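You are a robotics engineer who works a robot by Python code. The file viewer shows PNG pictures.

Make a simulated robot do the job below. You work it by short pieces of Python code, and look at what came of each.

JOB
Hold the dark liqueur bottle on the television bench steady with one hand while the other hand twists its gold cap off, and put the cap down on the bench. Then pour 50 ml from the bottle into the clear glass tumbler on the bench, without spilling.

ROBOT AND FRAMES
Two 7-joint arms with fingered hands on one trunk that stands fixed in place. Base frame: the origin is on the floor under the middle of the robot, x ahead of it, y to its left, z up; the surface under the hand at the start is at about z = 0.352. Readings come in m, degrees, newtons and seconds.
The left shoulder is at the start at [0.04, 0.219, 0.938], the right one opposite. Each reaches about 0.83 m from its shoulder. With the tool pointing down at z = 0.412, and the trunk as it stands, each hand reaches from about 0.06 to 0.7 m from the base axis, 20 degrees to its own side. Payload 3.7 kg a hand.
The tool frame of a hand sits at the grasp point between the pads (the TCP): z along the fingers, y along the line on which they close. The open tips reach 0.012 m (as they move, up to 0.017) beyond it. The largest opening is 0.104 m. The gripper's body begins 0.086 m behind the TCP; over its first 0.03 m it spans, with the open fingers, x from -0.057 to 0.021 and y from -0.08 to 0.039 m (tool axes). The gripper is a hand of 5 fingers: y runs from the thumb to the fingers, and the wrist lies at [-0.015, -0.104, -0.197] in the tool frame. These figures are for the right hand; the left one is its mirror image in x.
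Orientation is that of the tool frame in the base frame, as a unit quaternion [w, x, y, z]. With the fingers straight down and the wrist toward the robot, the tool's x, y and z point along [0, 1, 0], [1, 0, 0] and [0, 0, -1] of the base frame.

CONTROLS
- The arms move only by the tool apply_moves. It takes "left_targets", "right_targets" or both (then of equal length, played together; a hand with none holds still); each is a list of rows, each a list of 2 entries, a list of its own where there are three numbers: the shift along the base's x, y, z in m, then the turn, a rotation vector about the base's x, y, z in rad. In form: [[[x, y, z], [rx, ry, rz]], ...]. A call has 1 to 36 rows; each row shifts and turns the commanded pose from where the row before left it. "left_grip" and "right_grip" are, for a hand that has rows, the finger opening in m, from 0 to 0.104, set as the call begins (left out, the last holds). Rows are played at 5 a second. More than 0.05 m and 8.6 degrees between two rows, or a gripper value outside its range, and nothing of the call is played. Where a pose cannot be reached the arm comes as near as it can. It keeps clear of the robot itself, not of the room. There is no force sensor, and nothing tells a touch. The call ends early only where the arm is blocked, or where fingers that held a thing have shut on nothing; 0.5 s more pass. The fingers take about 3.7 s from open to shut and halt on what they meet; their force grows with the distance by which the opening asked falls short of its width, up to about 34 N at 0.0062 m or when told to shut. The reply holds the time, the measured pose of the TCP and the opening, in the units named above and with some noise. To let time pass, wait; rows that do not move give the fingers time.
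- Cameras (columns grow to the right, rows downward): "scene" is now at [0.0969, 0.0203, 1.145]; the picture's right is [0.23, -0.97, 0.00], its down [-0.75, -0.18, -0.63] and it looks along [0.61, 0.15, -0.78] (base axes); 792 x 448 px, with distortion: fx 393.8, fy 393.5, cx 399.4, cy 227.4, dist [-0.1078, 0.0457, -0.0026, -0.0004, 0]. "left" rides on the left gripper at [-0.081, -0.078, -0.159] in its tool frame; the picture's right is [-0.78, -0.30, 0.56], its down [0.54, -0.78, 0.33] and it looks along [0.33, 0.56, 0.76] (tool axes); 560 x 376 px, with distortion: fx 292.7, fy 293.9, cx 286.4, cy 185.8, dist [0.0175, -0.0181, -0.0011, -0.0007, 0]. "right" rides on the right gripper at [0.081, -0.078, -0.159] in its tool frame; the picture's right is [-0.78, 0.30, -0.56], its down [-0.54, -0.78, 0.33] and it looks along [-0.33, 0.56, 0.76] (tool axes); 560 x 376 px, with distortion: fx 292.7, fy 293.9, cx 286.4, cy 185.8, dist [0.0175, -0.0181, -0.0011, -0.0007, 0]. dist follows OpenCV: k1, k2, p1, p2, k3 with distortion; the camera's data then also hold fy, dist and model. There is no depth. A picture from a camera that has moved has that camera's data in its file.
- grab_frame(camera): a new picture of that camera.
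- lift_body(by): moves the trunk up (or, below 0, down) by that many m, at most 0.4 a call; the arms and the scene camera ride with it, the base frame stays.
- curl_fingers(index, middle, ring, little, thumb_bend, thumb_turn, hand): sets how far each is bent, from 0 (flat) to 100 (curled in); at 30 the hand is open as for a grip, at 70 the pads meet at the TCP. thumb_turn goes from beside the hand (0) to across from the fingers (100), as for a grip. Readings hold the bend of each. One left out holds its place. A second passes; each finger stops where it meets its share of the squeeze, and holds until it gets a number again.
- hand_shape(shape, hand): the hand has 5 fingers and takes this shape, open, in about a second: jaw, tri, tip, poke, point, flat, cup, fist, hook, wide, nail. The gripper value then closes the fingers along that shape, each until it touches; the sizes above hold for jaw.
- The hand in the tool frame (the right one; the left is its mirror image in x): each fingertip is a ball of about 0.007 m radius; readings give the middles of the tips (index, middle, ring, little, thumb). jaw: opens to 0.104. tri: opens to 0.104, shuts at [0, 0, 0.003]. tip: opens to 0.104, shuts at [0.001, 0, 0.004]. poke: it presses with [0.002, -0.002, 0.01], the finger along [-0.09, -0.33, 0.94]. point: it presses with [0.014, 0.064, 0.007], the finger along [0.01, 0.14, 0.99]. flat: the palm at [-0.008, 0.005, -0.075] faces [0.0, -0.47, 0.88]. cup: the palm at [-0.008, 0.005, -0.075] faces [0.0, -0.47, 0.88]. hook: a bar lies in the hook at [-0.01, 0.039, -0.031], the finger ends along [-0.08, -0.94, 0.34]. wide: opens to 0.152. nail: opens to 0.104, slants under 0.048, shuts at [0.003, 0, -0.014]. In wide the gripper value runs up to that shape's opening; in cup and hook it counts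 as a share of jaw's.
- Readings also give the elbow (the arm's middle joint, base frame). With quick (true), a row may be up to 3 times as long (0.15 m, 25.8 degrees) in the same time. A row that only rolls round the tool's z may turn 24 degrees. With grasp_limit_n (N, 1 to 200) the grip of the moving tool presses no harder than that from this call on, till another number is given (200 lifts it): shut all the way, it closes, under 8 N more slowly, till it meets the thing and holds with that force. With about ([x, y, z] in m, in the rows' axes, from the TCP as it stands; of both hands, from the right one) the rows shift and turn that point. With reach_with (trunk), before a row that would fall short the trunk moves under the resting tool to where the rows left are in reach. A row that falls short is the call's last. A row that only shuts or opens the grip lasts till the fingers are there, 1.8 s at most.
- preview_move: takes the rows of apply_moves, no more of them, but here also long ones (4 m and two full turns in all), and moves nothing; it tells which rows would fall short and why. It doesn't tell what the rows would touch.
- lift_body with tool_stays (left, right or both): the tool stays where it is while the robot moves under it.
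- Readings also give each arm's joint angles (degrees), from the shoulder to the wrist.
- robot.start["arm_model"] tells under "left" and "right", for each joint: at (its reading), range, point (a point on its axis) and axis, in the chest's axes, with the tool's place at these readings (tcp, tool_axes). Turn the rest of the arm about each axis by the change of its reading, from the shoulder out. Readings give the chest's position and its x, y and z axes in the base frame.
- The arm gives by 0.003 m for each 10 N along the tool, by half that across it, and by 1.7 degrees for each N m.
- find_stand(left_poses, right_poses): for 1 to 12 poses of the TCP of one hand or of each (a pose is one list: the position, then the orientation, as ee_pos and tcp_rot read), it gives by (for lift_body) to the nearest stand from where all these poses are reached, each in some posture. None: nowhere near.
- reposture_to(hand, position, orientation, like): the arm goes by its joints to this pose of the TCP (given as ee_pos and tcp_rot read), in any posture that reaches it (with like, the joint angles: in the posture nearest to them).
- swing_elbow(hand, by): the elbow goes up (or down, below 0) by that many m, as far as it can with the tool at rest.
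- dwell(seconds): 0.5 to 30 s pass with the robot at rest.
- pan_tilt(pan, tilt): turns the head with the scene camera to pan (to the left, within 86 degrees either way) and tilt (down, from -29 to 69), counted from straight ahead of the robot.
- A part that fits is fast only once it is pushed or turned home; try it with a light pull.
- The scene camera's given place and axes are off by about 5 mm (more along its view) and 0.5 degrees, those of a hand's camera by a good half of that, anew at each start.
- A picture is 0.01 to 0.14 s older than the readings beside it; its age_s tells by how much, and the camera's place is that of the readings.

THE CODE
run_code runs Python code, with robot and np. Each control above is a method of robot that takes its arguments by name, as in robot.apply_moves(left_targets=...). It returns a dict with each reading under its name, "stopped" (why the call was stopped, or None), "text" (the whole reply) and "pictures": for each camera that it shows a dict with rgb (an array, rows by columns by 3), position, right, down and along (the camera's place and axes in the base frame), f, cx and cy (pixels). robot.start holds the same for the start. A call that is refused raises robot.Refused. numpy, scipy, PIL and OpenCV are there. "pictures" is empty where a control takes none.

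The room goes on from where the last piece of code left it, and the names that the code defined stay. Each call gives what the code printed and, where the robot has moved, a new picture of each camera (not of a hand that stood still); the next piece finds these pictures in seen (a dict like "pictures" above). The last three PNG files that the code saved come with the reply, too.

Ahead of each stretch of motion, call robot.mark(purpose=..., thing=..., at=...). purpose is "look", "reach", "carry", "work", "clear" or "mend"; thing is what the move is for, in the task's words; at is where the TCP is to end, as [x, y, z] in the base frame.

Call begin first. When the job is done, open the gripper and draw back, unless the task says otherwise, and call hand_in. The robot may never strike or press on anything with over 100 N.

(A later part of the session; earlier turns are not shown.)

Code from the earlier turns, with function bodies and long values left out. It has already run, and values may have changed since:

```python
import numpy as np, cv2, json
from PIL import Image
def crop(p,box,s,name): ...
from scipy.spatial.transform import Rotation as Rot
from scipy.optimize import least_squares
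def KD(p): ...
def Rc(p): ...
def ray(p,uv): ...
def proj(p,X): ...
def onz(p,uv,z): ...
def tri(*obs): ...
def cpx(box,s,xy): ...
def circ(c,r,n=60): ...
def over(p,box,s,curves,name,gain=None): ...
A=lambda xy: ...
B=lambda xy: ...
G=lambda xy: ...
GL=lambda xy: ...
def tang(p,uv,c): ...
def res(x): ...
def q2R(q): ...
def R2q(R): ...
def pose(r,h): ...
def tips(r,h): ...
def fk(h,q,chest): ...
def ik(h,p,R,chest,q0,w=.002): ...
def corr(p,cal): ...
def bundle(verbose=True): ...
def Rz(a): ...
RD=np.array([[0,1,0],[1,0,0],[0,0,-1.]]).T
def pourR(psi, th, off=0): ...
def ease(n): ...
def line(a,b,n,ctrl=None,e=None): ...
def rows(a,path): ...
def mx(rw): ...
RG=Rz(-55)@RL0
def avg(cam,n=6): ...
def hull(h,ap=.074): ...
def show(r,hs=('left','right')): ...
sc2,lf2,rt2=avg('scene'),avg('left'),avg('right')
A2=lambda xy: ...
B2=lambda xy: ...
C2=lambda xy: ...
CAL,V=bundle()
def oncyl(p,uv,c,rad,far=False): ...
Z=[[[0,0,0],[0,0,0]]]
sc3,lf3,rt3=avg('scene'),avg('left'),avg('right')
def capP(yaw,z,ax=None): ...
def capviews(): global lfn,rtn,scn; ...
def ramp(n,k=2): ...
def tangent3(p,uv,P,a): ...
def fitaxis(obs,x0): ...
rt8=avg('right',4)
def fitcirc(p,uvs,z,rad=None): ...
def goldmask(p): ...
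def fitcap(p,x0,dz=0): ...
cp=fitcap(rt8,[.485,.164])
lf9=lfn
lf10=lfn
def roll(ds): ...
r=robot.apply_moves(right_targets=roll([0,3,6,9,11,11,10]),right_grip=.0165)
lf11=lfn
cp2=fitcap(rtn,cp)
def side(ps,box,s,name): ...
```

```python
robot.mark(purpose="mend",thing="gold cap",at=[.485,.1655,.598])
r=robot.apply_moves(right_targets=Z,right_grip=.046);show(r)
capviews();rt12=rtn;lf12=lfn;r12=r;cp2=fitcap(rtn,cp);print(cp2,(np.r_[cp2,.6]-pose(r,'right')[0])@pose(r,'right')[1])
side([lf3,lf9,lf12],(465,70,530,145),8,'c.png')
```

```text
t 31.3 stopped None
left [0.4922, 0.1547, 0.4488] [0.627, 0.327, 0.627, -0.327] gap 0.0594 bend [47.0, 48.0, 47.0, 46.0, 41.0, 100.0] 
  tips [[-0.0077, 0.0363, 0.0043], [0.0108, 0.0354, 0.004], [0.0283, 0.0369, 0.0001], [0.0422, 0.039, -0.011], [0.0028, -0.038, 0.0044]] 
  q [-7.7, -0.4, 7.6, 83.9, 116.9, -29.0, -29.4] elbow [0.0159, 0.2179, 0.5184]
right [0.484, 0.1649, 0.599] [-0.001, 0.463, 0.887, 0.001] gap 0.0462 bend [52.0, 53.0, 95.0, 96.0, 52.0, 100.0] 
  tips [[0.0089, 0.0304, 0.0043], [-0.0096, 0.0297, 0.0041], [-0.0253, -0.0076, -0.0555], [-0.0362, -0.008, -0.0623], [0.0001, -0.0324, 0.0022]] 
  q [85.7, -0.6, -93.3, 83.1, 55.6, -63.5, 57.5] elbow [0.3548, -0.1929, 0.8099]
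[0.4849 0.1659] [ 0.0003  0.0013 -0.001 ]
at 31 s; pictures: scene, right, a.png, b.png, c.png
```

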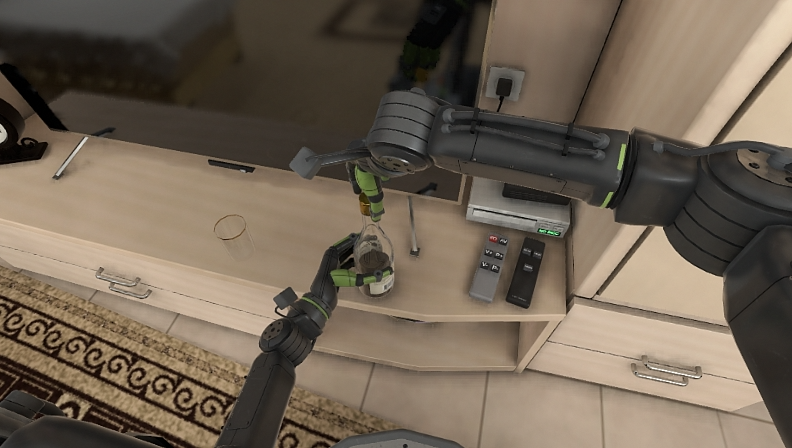

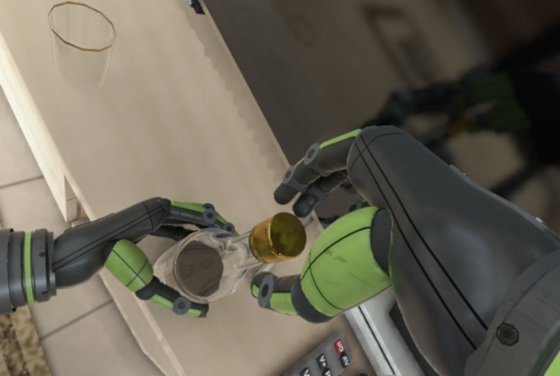

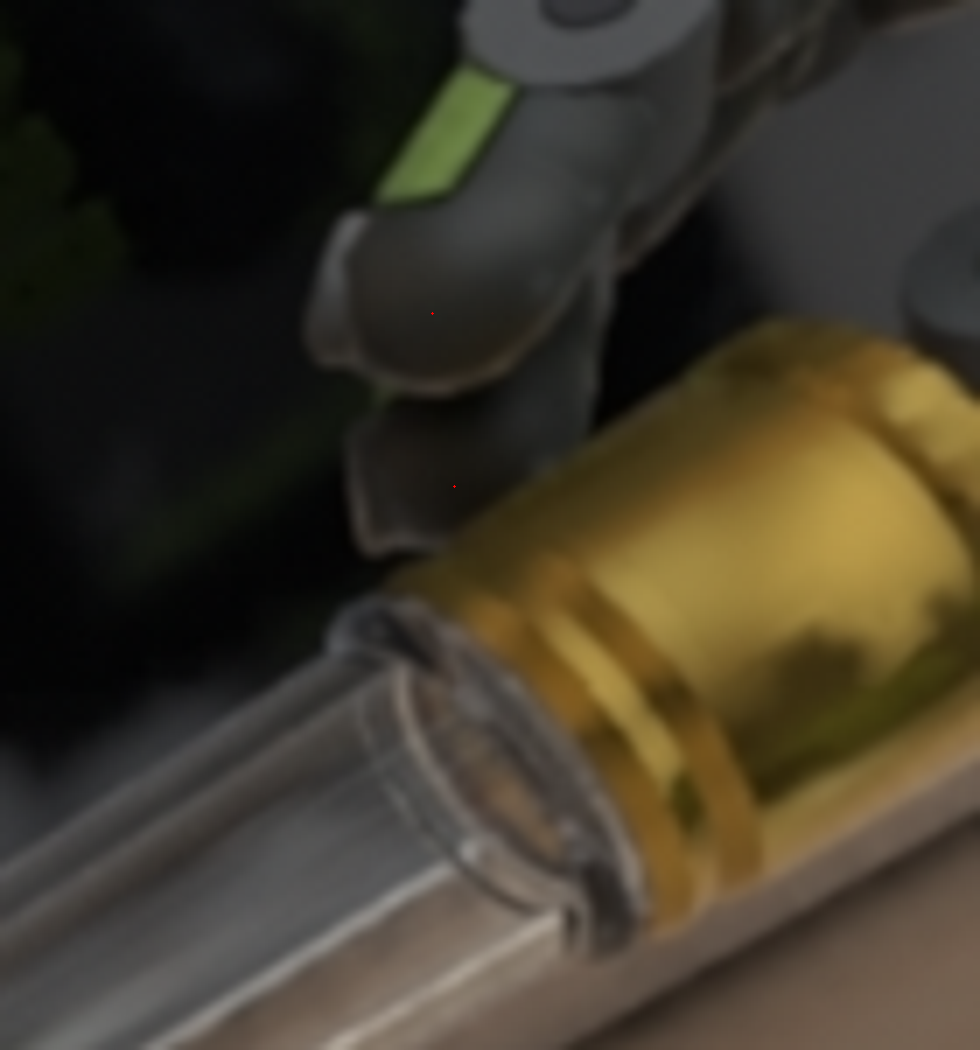

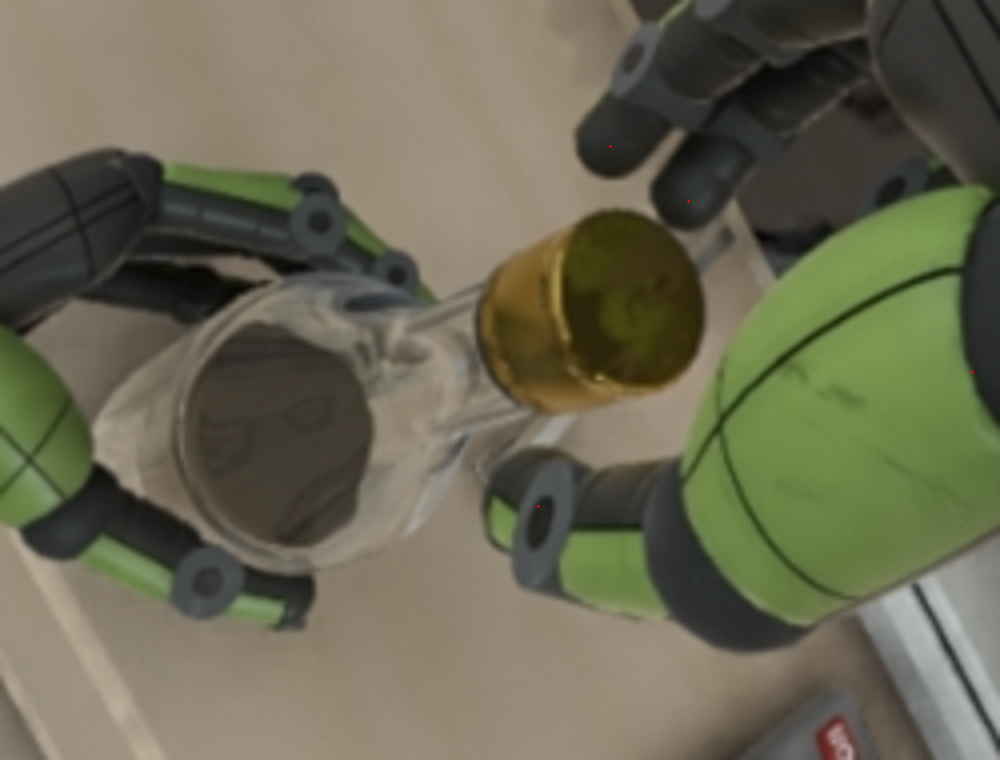

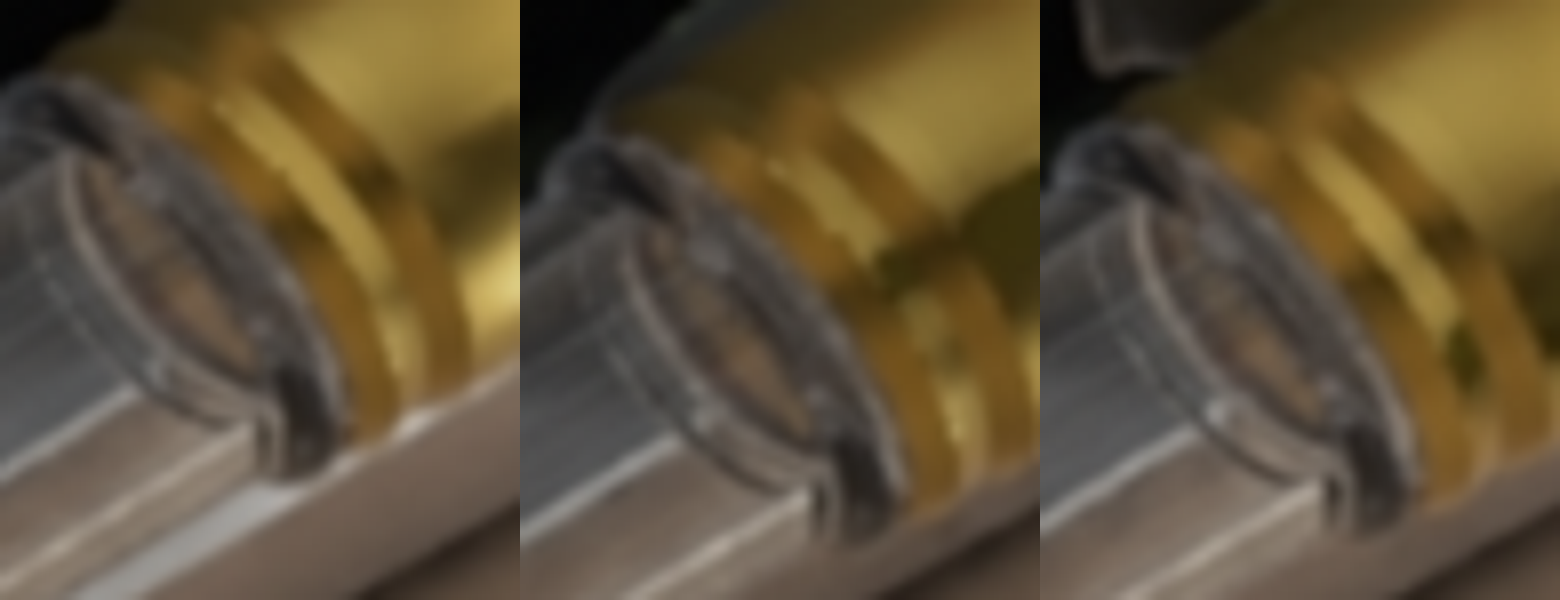

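```python
robot.mark(purpose="work",thing="gold cap",at=[.485,.1655,.599])
r=robot.apply_moves(right_targets=[[[.001,.0003,-.0005],[0,0,0]]]+Z*4,right_grip=.020,grasp_limit_n=12);show(r,['right'])
t=np.array(r['right_fingertips'])
if abs(t[4,0])<.003 and abs(t[0,1]-t[1,1])<.004:
    r=robot.apply_moves(right_targets=roll([4,8,11,12,12,12,11,7,3]));show(r)
capviews();rt13=rtn;lf13=lfn;cp2=fitcap(rtn,cp);print(cp2,(np.r_[cp2,.6]-pose(r,'right')[0])@pose(r,'right')[1])
side([lf3,lf12,lf13],(470,70,535,145),8,'c.png')
```

```text
t 32.8 stopped None
right [0.4855, 0.1657, 0.5979] [-0.001, 0.463, 0.887, 0.001] gap 0.0269 bend [61.0, 61.0, 100.0, 100.0, 60.0, 100.0] 
  tips [[0.0095, 0.0188, 0.0029], [-0.0091, 0.0186, 0.0035], [-0.0251, -0.0069, -0.0646], [-0.0359, -0.0075, -0.0694], [0.0002, -0.0202, 0.0013]] 
  q [85.6, -0.7, -93.3, 82.9, 55.5, -63.4, 57.5] elbow [0.3559, -0.1957, 0.8122]
t 35.1 stopped None
left [0.496, 0.158, 0.449] [0.626, 0.323, 0.629, -0.33] gap 0.0601 bend [45.0, 47.0, 47.0, 46.0, 42.0, 100.0] 
  tips [[-0.0086, 0.039, 0.005], [0.0107, 0.0378, 0.0044], [0.0277, 0.038, -0.0014], [0.0412, 0.0392, -0.0106], [0.0006, -0.0361, 0.0053]] 
  q [-7.3, 0.1, 7.4, 83.5, 116.9, -28.5, -28.5] elbow [0.0171, 0.2217, 0.5207]
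right [0.483, 0.1662, 0.5974] [-0.003, -0.215, 0.977, 0.006] gap 0.0197 bend [70.0, 63.0, 100.0, 100.0, 63.0, 100.0] 
  tips [[0.008, 0.0086, 0.0022], [-0.0097, 0.0167, 0.0024], [-0.0252, -0.004, -0.0666], [-0.0367, -0.0049, -0.0699], [-0.0011, -0.0125, 0.0003]] 
  q [81.0, -10.5, -80.9, 41.7, 110.9, -74.5, -68.1] elbow [0.3477, -0.1428, 0.7922]
[0.4989 0.1736] [-0.0175  0.0001 -0.0027]
at 35 s; pictures: scene, right, left, a.png, b.png, c.png
```

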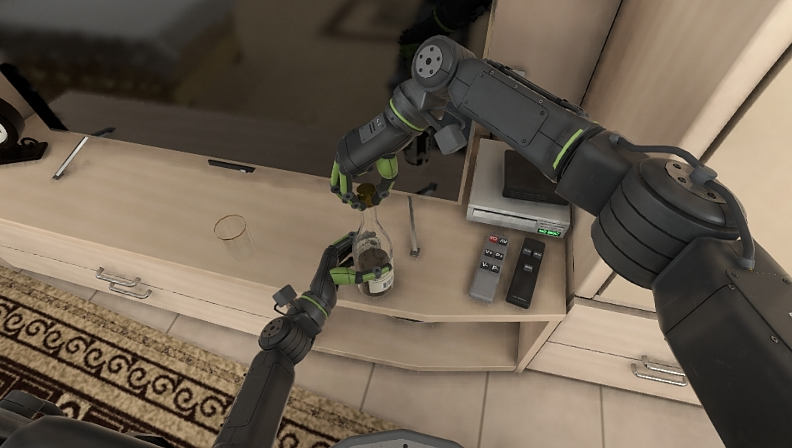

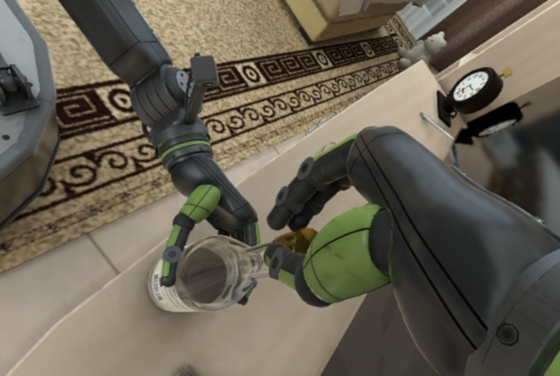

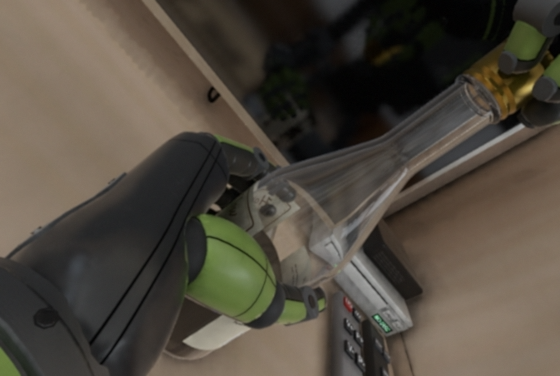

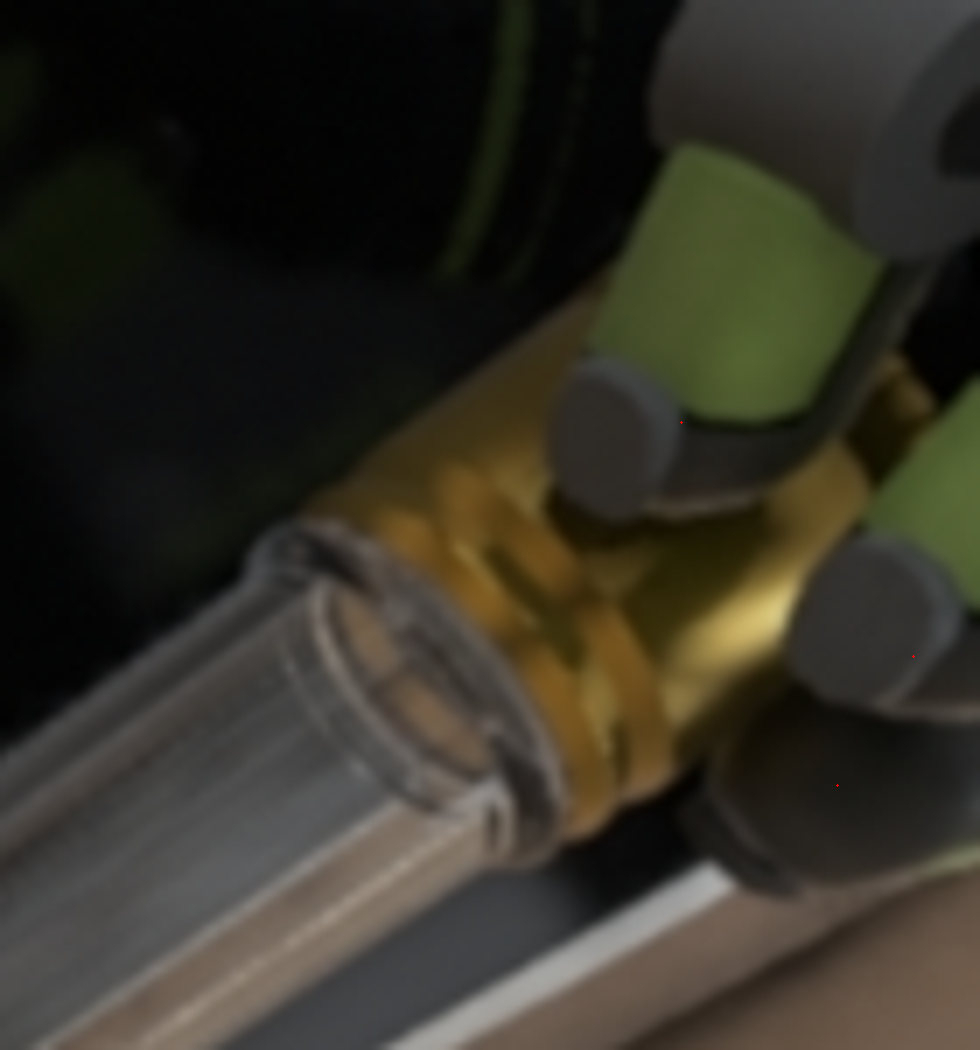

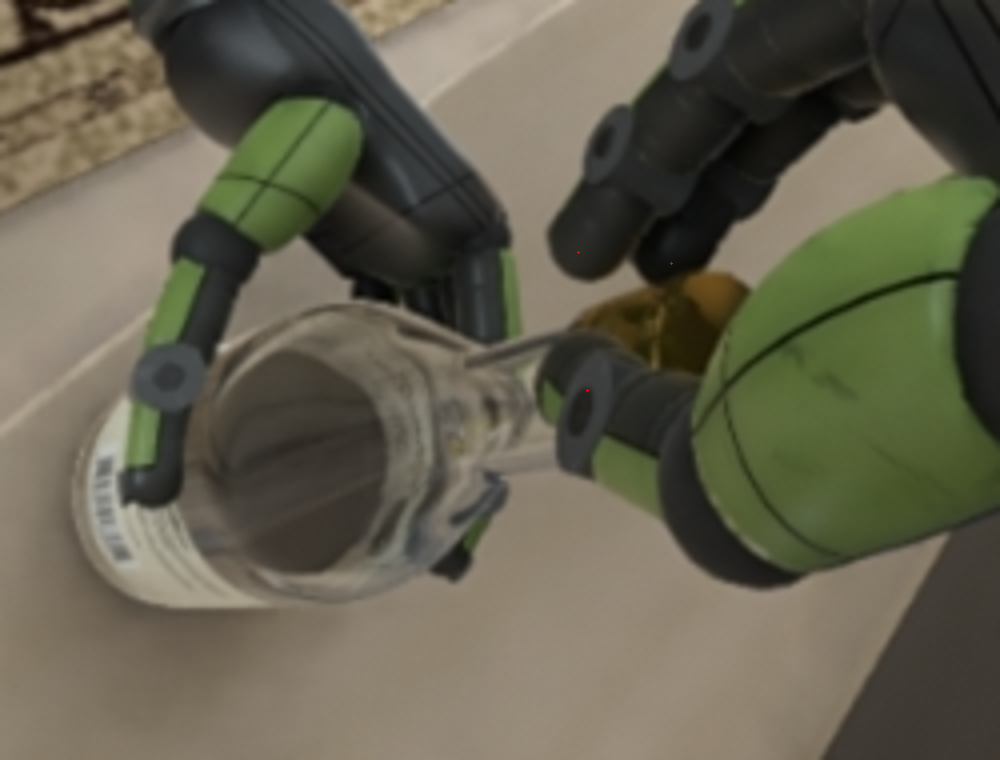

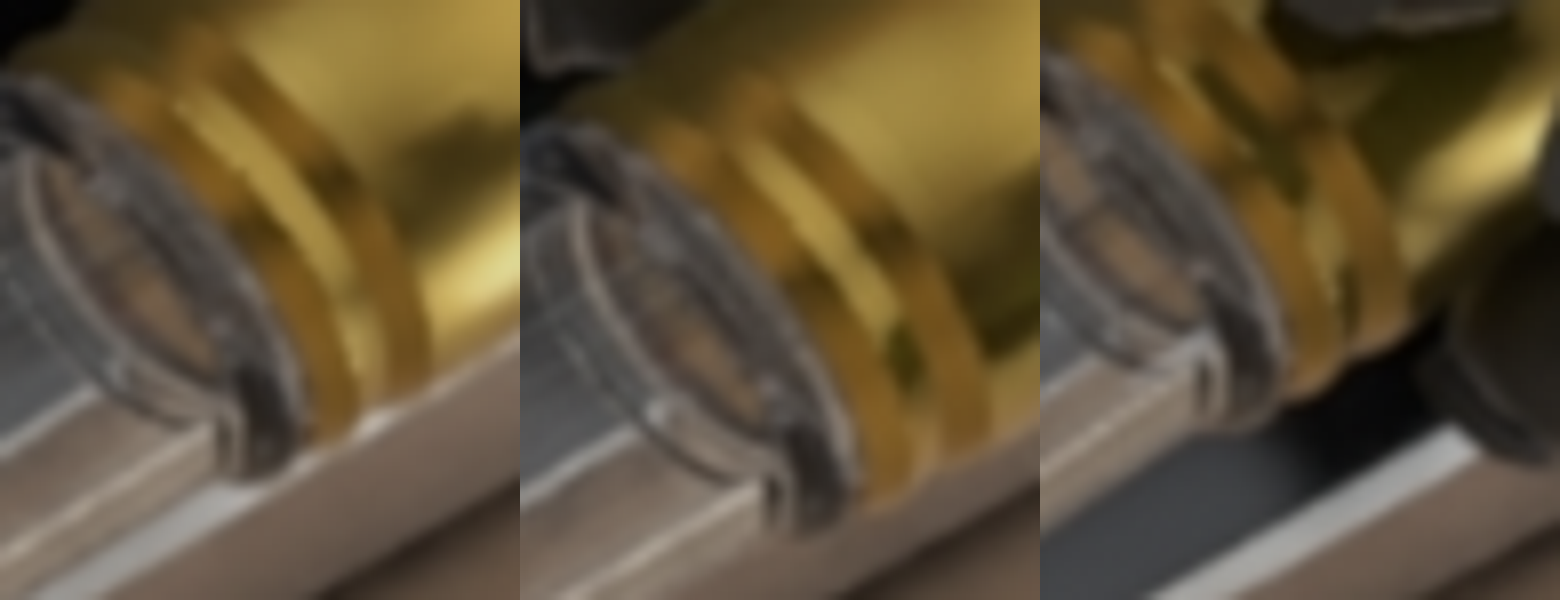

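```python
robot.mark(purpose="mend",thing="gold cap",at=[.485,.1655,.598])
r=robot.apply_moves(right_targets=roll([0,0,0,0,-6,-14,-20,-22,-22,-20,-15,-6]),right_grip=.046);show(r)
capviews();rt14=rtn;lf14=avg('left',8);cp2=fitcap(rtn,cp);print(cp2,(np.r_[cp2,.6]-pose(r,'right')[0])@pose(r,'right')[1])
def align(ref,p,poly,init=(0,0),mode=cv2.MOTION_AFFINE):
    m=np.zeros((376,560),np.uint8);cv2.fillPoly(m,[np.array(poly,np.int32)],1)
    ys,xs=np.nonzero(m);g0=ref['rgbf'].mean(2);g1=p['rgbf'].mean(2)
    from scipy.ndimage import map_coordinates,gaussian_filter
    cx_,cy_=xs.mean(),ys.mean();x=np.r_[init,0,0,0,0,1,0.]
    for sg in(3,1.5,.5):
        a0=gaussian_filter(g0,sg)[ys,xs];a1=gaussian_filter(g1,sg)
        def res(x):
            u=xs+x[0]+(x[2]*(xs-cx_)+x[3]*(ys-cy_))/20;v=ys+x[1]+(x[4]*(xs-cx_)+x[5]*(ys-cy_))/20
            return np.r_[map_coordinates(a1,[v,u],order=1)*x[6]+x[7]-a0,x[2:6]*10]
        x=least_squares(res,x,diff_step=None).x
    M=np.array([[1+x[2]/20,x[3]/20,x[0]-(x[2]*cx_+x[3]*cy_)/20],[x[4]/20,1+x[5]/20,x[1]-(x[4]*cx_+x[5]*cy_)/20]])
    return M,x
beadpoly=[(462,84),(472,78),(490,90),(506,115),(507,130),(494,129),(475,115)]
def risepic(ps,name):
    out=[]
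    for p in ps:
        M,x=align(lf3,p,beadpoly,(4,6) if p is not lf3 else(0,0));print(x)
        d=np.array([np.cos(np.radians(-30)),np.sin(np.radians(-30))]);n=np.array([-d[1],d[0]]);o=np.array([487,103])-d*25-n*30
        T=np.c_[d/6,n/6,o];MM=M@np.r_[T,[[0,0,1]]]
        out.append(cv2.warpAffine(p['rgb'],MM,(660,360),flags=cv2.INTER_CUBIC|cv2.WARP_INVERSE_MAP))
    im=np.vstack(out);im[::4,::60]=255;Image.fromarray(im).save(name)
risepic([lf3,lf9,lf12,lf14],'c.png')
print(robot.grab_frame(camera='left').keys())
```

```text
t 38.9 stopped None
left [0.4925, 0.1564, 0.4488] [0.627, 0.327, 0.627, -0.327] gap 0.0603 bend [47.0, 49.0, 46.0, 46.0, 41.0, 100.0] 
  tips [[-0.0103, 0.0354, 0.0067], [0.0114, 0.0355, 0.0022], [0.0287, 0.0379, 0.0008], [0.0412, 0.0392, -0.0106], [0.0038, -0.0393, 0.004]] 
  q [-7.6, -0.6, 7.9, 83.5, 117.1, -29.4, -29.9] elbow [0.0179, 0.219, 0.5223]
right [0.4858, 0.1667, 0.5976] [0.001, 0.768, 0.641, 0.001] gap 0.0462 bend [52.0, 52.0, 95.0, 96.0, 52.0, 100.0] 
  tips [[0.0094, 0.0302, 0.0037], [-0.0089, 0.0293, 0.0044], [-0.024, -0.0073, -0.0549], [-0.0361, -0.0086, -0.0623], [0.0001, -0.031, 0.0032]] 
  q [81.9, -14.2, -89.7, 71.8, 44.9, -93.6, 95.3] elbow [0.3404, -0.1214, 0.7945]
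[0.4845 0.166 ] [-0.001  -0.0012 -0.0024]
[0. 0. 0. 0. 0. 0. 1. 0.]
[ 4.6567  8.0614  0.4145 -0.376   1.3934 -0.4686  1.0374  1.6525]
[ 3.7901  6.6674  0.5983 -0.6033  1.6384 -0.3328  0.9443  3.2416]
[ 5.486   8.355   1.1533 -1.1169  1.6728 -0.5047  0.931   2.9673]
dict_keys(['stopped', 'text', 'taken', 'pictures'])
at 39 s; pictures: scene, right, left, a.png, b.png, c.png
```

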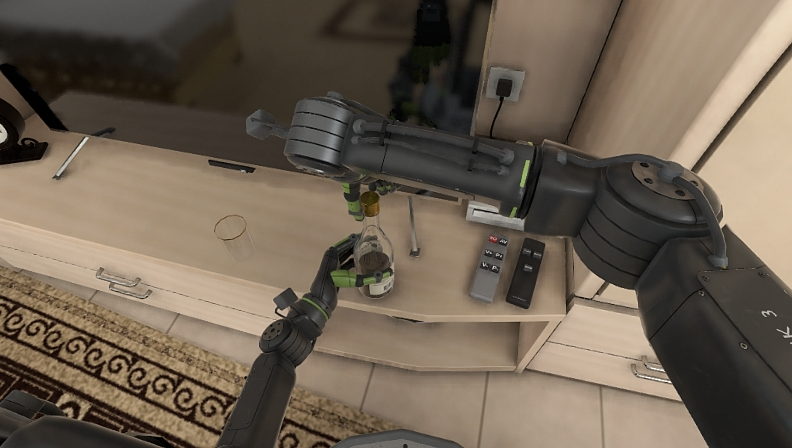

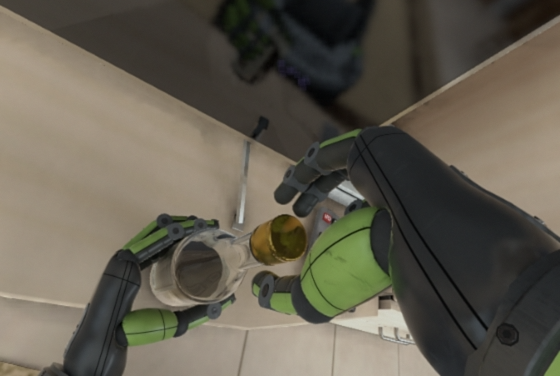

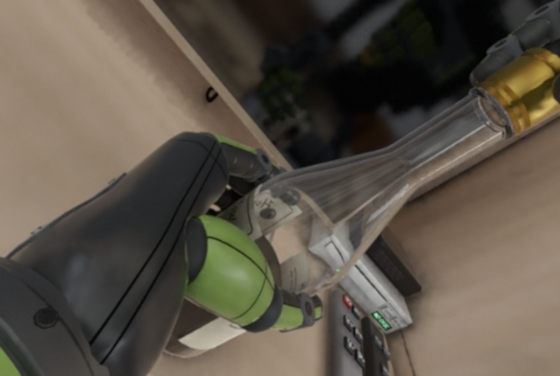

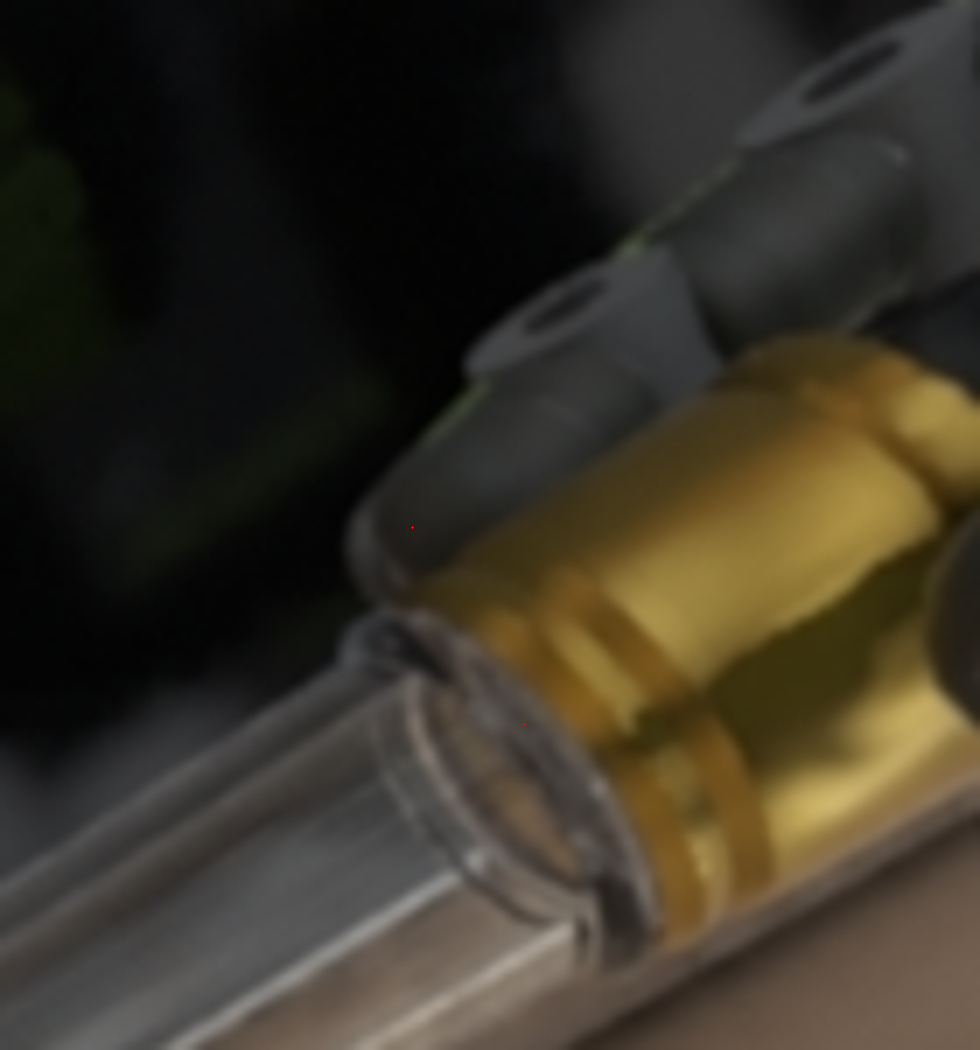

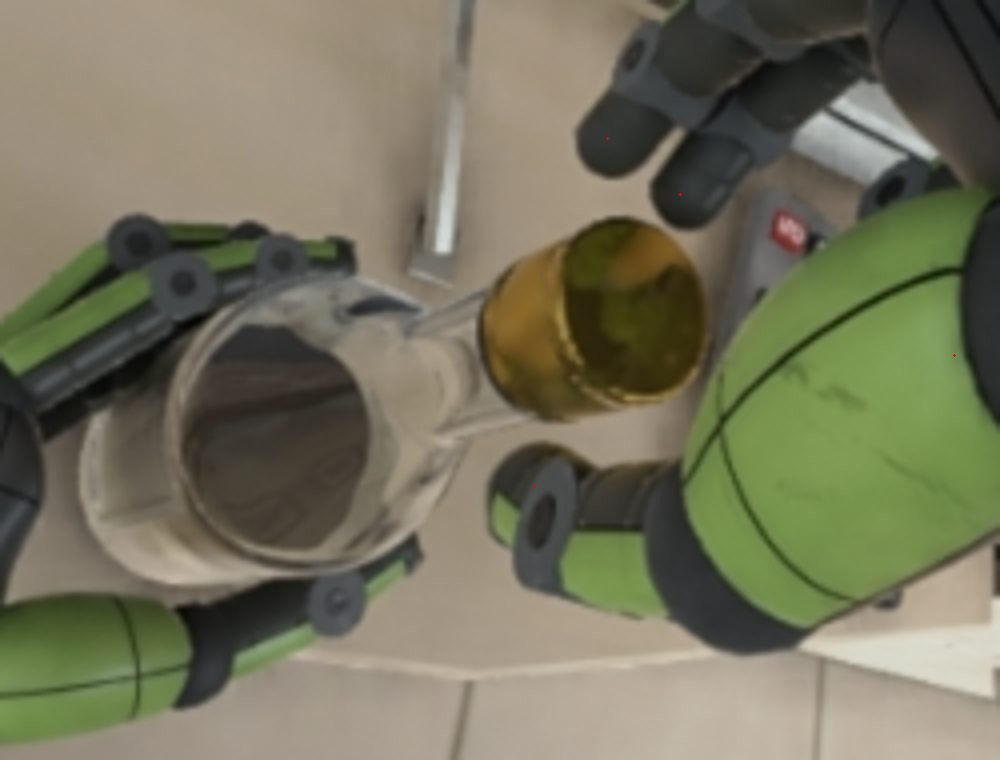

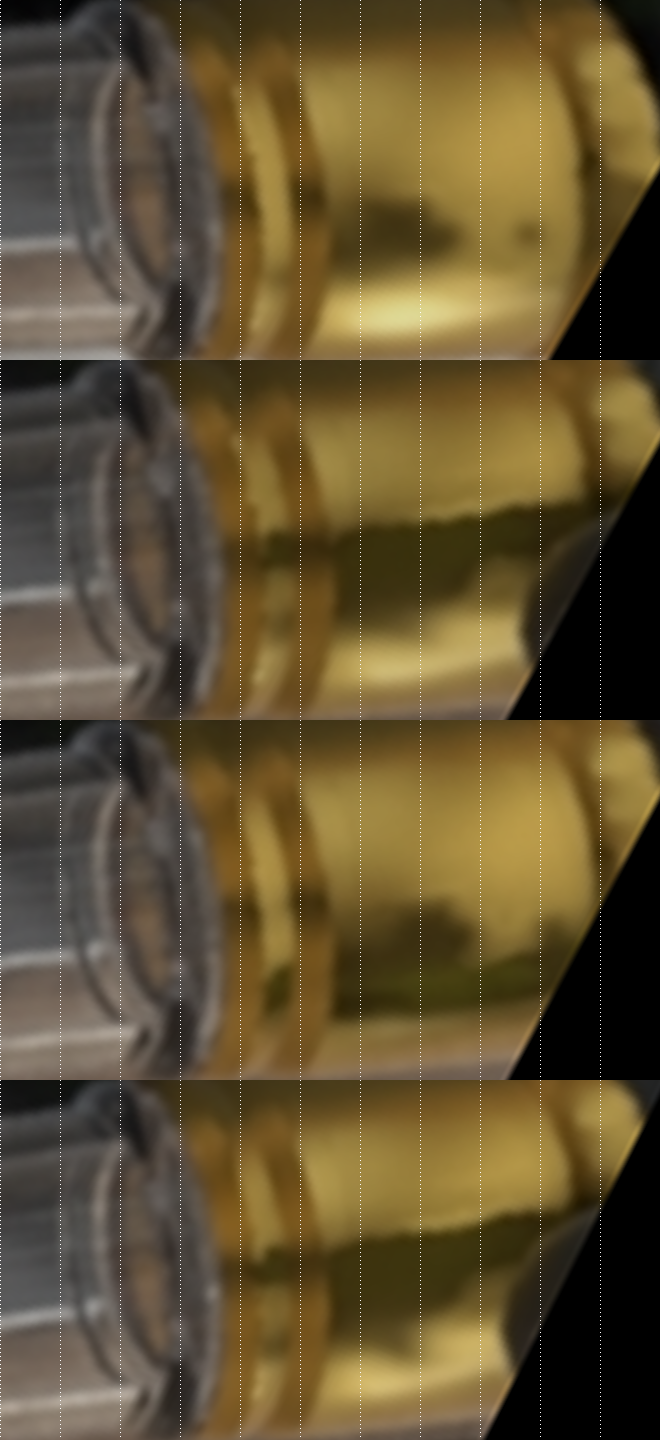

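```python
robot.mark(purpose="work",thing="gold cap",at=[.485,.1655,.598])
def yawR(r):
    R=pose(r,'right')[1];return np.degrees(np.arctan2(R[1,1],R[0,1]))
LOG=[]
def log(r):
    a,b=avg('right',2),avg('left',3);cp2=fitcap(a,cp);p,R=pose(r,'right');o=((np.r_[cp2,.6]-p)@R)[:2]
    t=np.array(r['right_fingertips'])[[0,1,4]]*1000
    print(r['t'],'yaw %.2f'%yawR(r),p,'gap',r['right_finger_gap'],'cap',(o*1000).round(1),t.round(1).tolist(),'L',np.degrees(Rot.from_matrix(pose(r,'left')[1]@RG.T).as_rotvec()).round(2))
    LOG.append((r,a,b));return o
r=robot.apply_moves(right_targets=[[[-.0007,-.001,0],[0,0,0]]]+Z*4,right_grip=.020,grasp_limit_n=24);o0=log(r)
for i in range(5):
    r=robot.apply_moves(right_targets=roll([3,3]));o=log(r)
    if abs(o[0]-o0[0])>.003: break
side([l[1] for l in LOG],(235,170,335,300),3,'a.png')
side([l[2] for l in LOG],(495,35,560,135),4,'b.png')
side([l[2] for l in LOG],(160,170,310,370),2,'c.png')
```

```text
40.4 yaw -10.23 [0.4853 0.1643 0.5985] gap 0.0223 cap [ 0.2 -1.3] [[8.3, 19.3, 4.1], [-9.0, 18.6, 3.8], [0.2, -18.4, 3.3]] L [ 0.    0.   -0.09]
41.2 yaw -4.46 [0.4852 0.1641 0.5983] gap 0.0236 cap [ 1.6 -0.3] [[8.3, 19.3, 4.1], [-10.8, 18.7, 3.9], [2.3, -18.9, 3.6]] L [-0.07  0.04 -0.02]
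42.0 yaw 1.46 [0.4856 0.1641 0.5981] gap 0.0236 cap [ 1.4 -1.7] [[8.3, 19.3, 4.1], [-10.4, 17.9, 2.9], [2.5, -19.7, 3.0]] L [0.04 0.07 0.24]
42.8 yaw 7.13 [0.4854 0.1639 0.5981] gap 0.0236 cap [ 1.5 -0.2] [[8.3, 19.3, 4.1], [-10.4, 17.9, 2.9], [3.4, -19.2, 2.9]] L [-0.04 -0.07  0.46]
43.7 yaw 13.24 [0.4838 0.1646 0.5976] gap 0.0236 cap [-0.2  1. ] [[8.6, 18.2, 3.5], [-8.9, 19.0, 4.0], [2.6, -19.8, 2.7]] L [0.11 0.03 0.53]
44.6 yaw 19.38 [0.4849 0.1638 0.5983] gap 0.0214 cap [3.1 1. ] [[9.5, 19.9, 3.4], [-9.0, 18.5, 3.6], [-9.2, -17.2, 2.8]] L [-0.07  0.04  0.35]
at 45 s; pictures: scene, right, a.png, b.png, c.png
```

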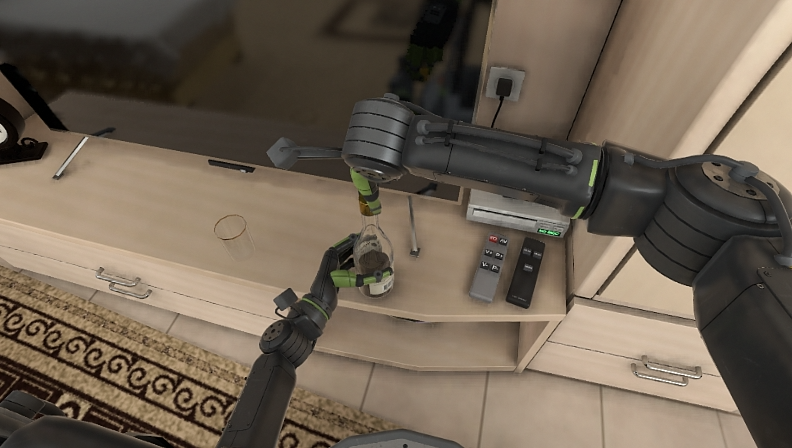

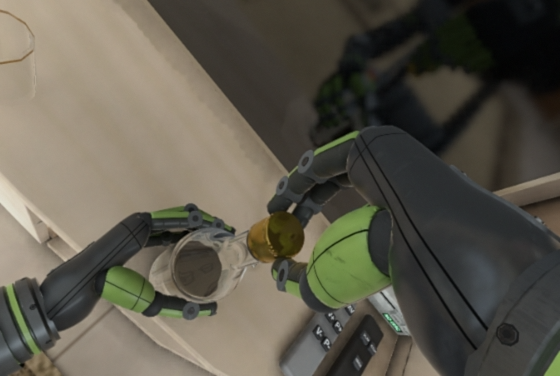

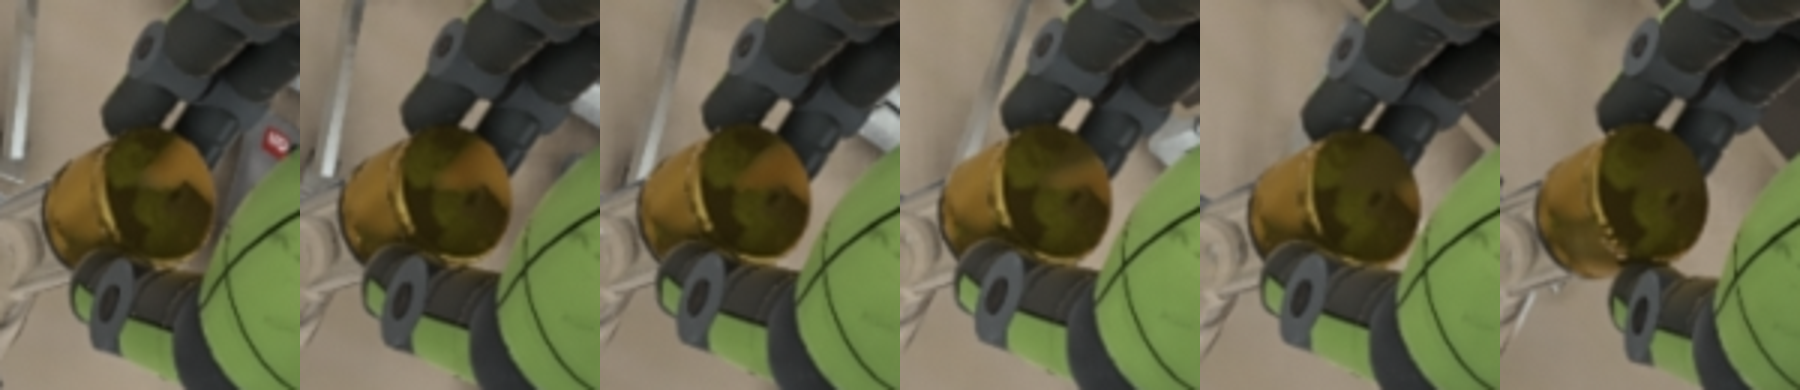

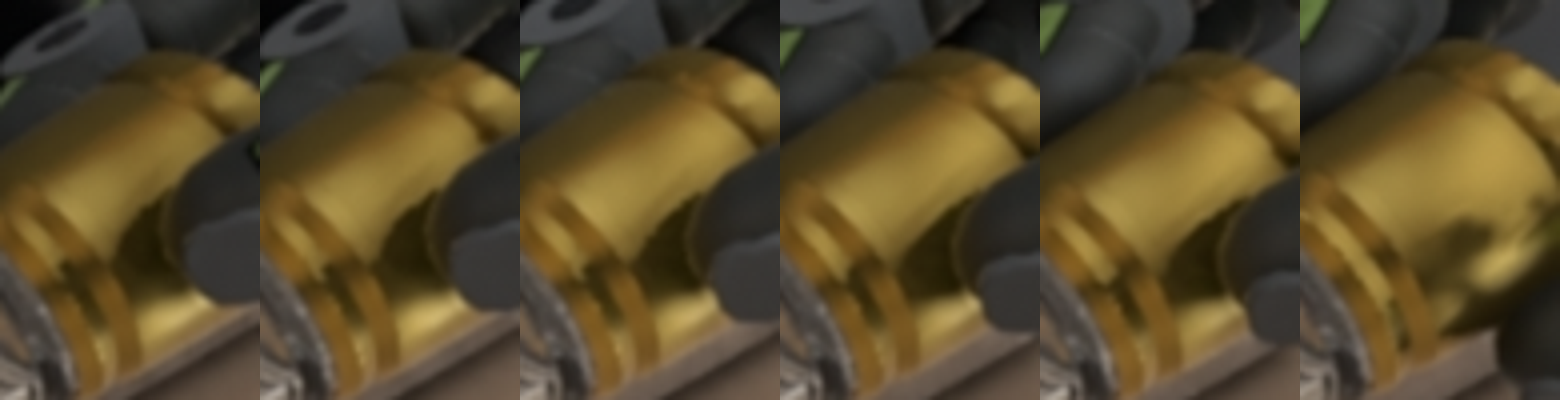

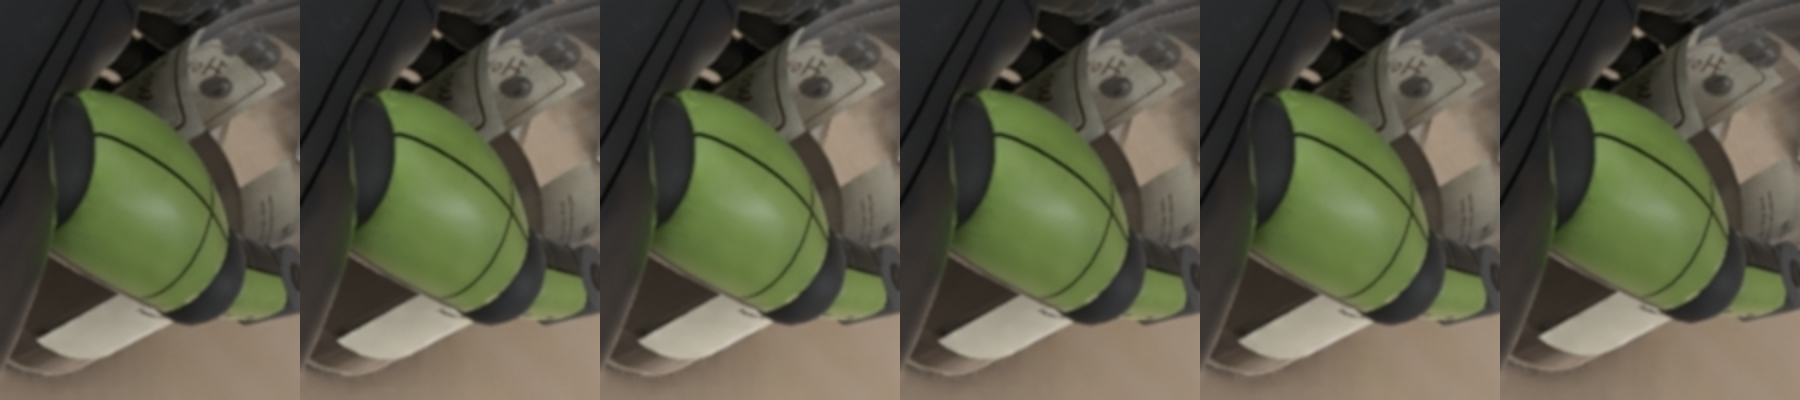

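```python
from scipy.ndimage import gaussian_filter,map_coordinates
def hp(ps,box,s,name,cols=3,gain=6):
    ims=[]
    for p in ps:
        g_=p['rgbf'][...,:2].mean(2);d=(g_-gaussian_filter(g_,2))[box[1]:box[3],box[0]:box[2]]
        ims.append(cv2.resize(np.clip(128+d*gain,0,255).astype(np.uint8),None,fx=s,fy=s,interpolation=cv2.INTER_CUBIC))
    while len(ims)%cols: ims.append(ims[0]*0)
    Image.fromarray(np.vstack([np.hstack(ims[i:i+cols]) for i in range(0,len(ims),cols)])).save(name)
hp([l[2] for l in LOG],(510,38,560,88),10,'a.png',gain=10)
hp([l[1] for l in LOG],(243,205,313,272),8,'b.png',gain=8)
lf15=avg('left',10);side([lf14,lf15],(460,30,560,145),8,'c.png')
```

```text
at 45 s; pictures: a.png, b.png, c.png
```

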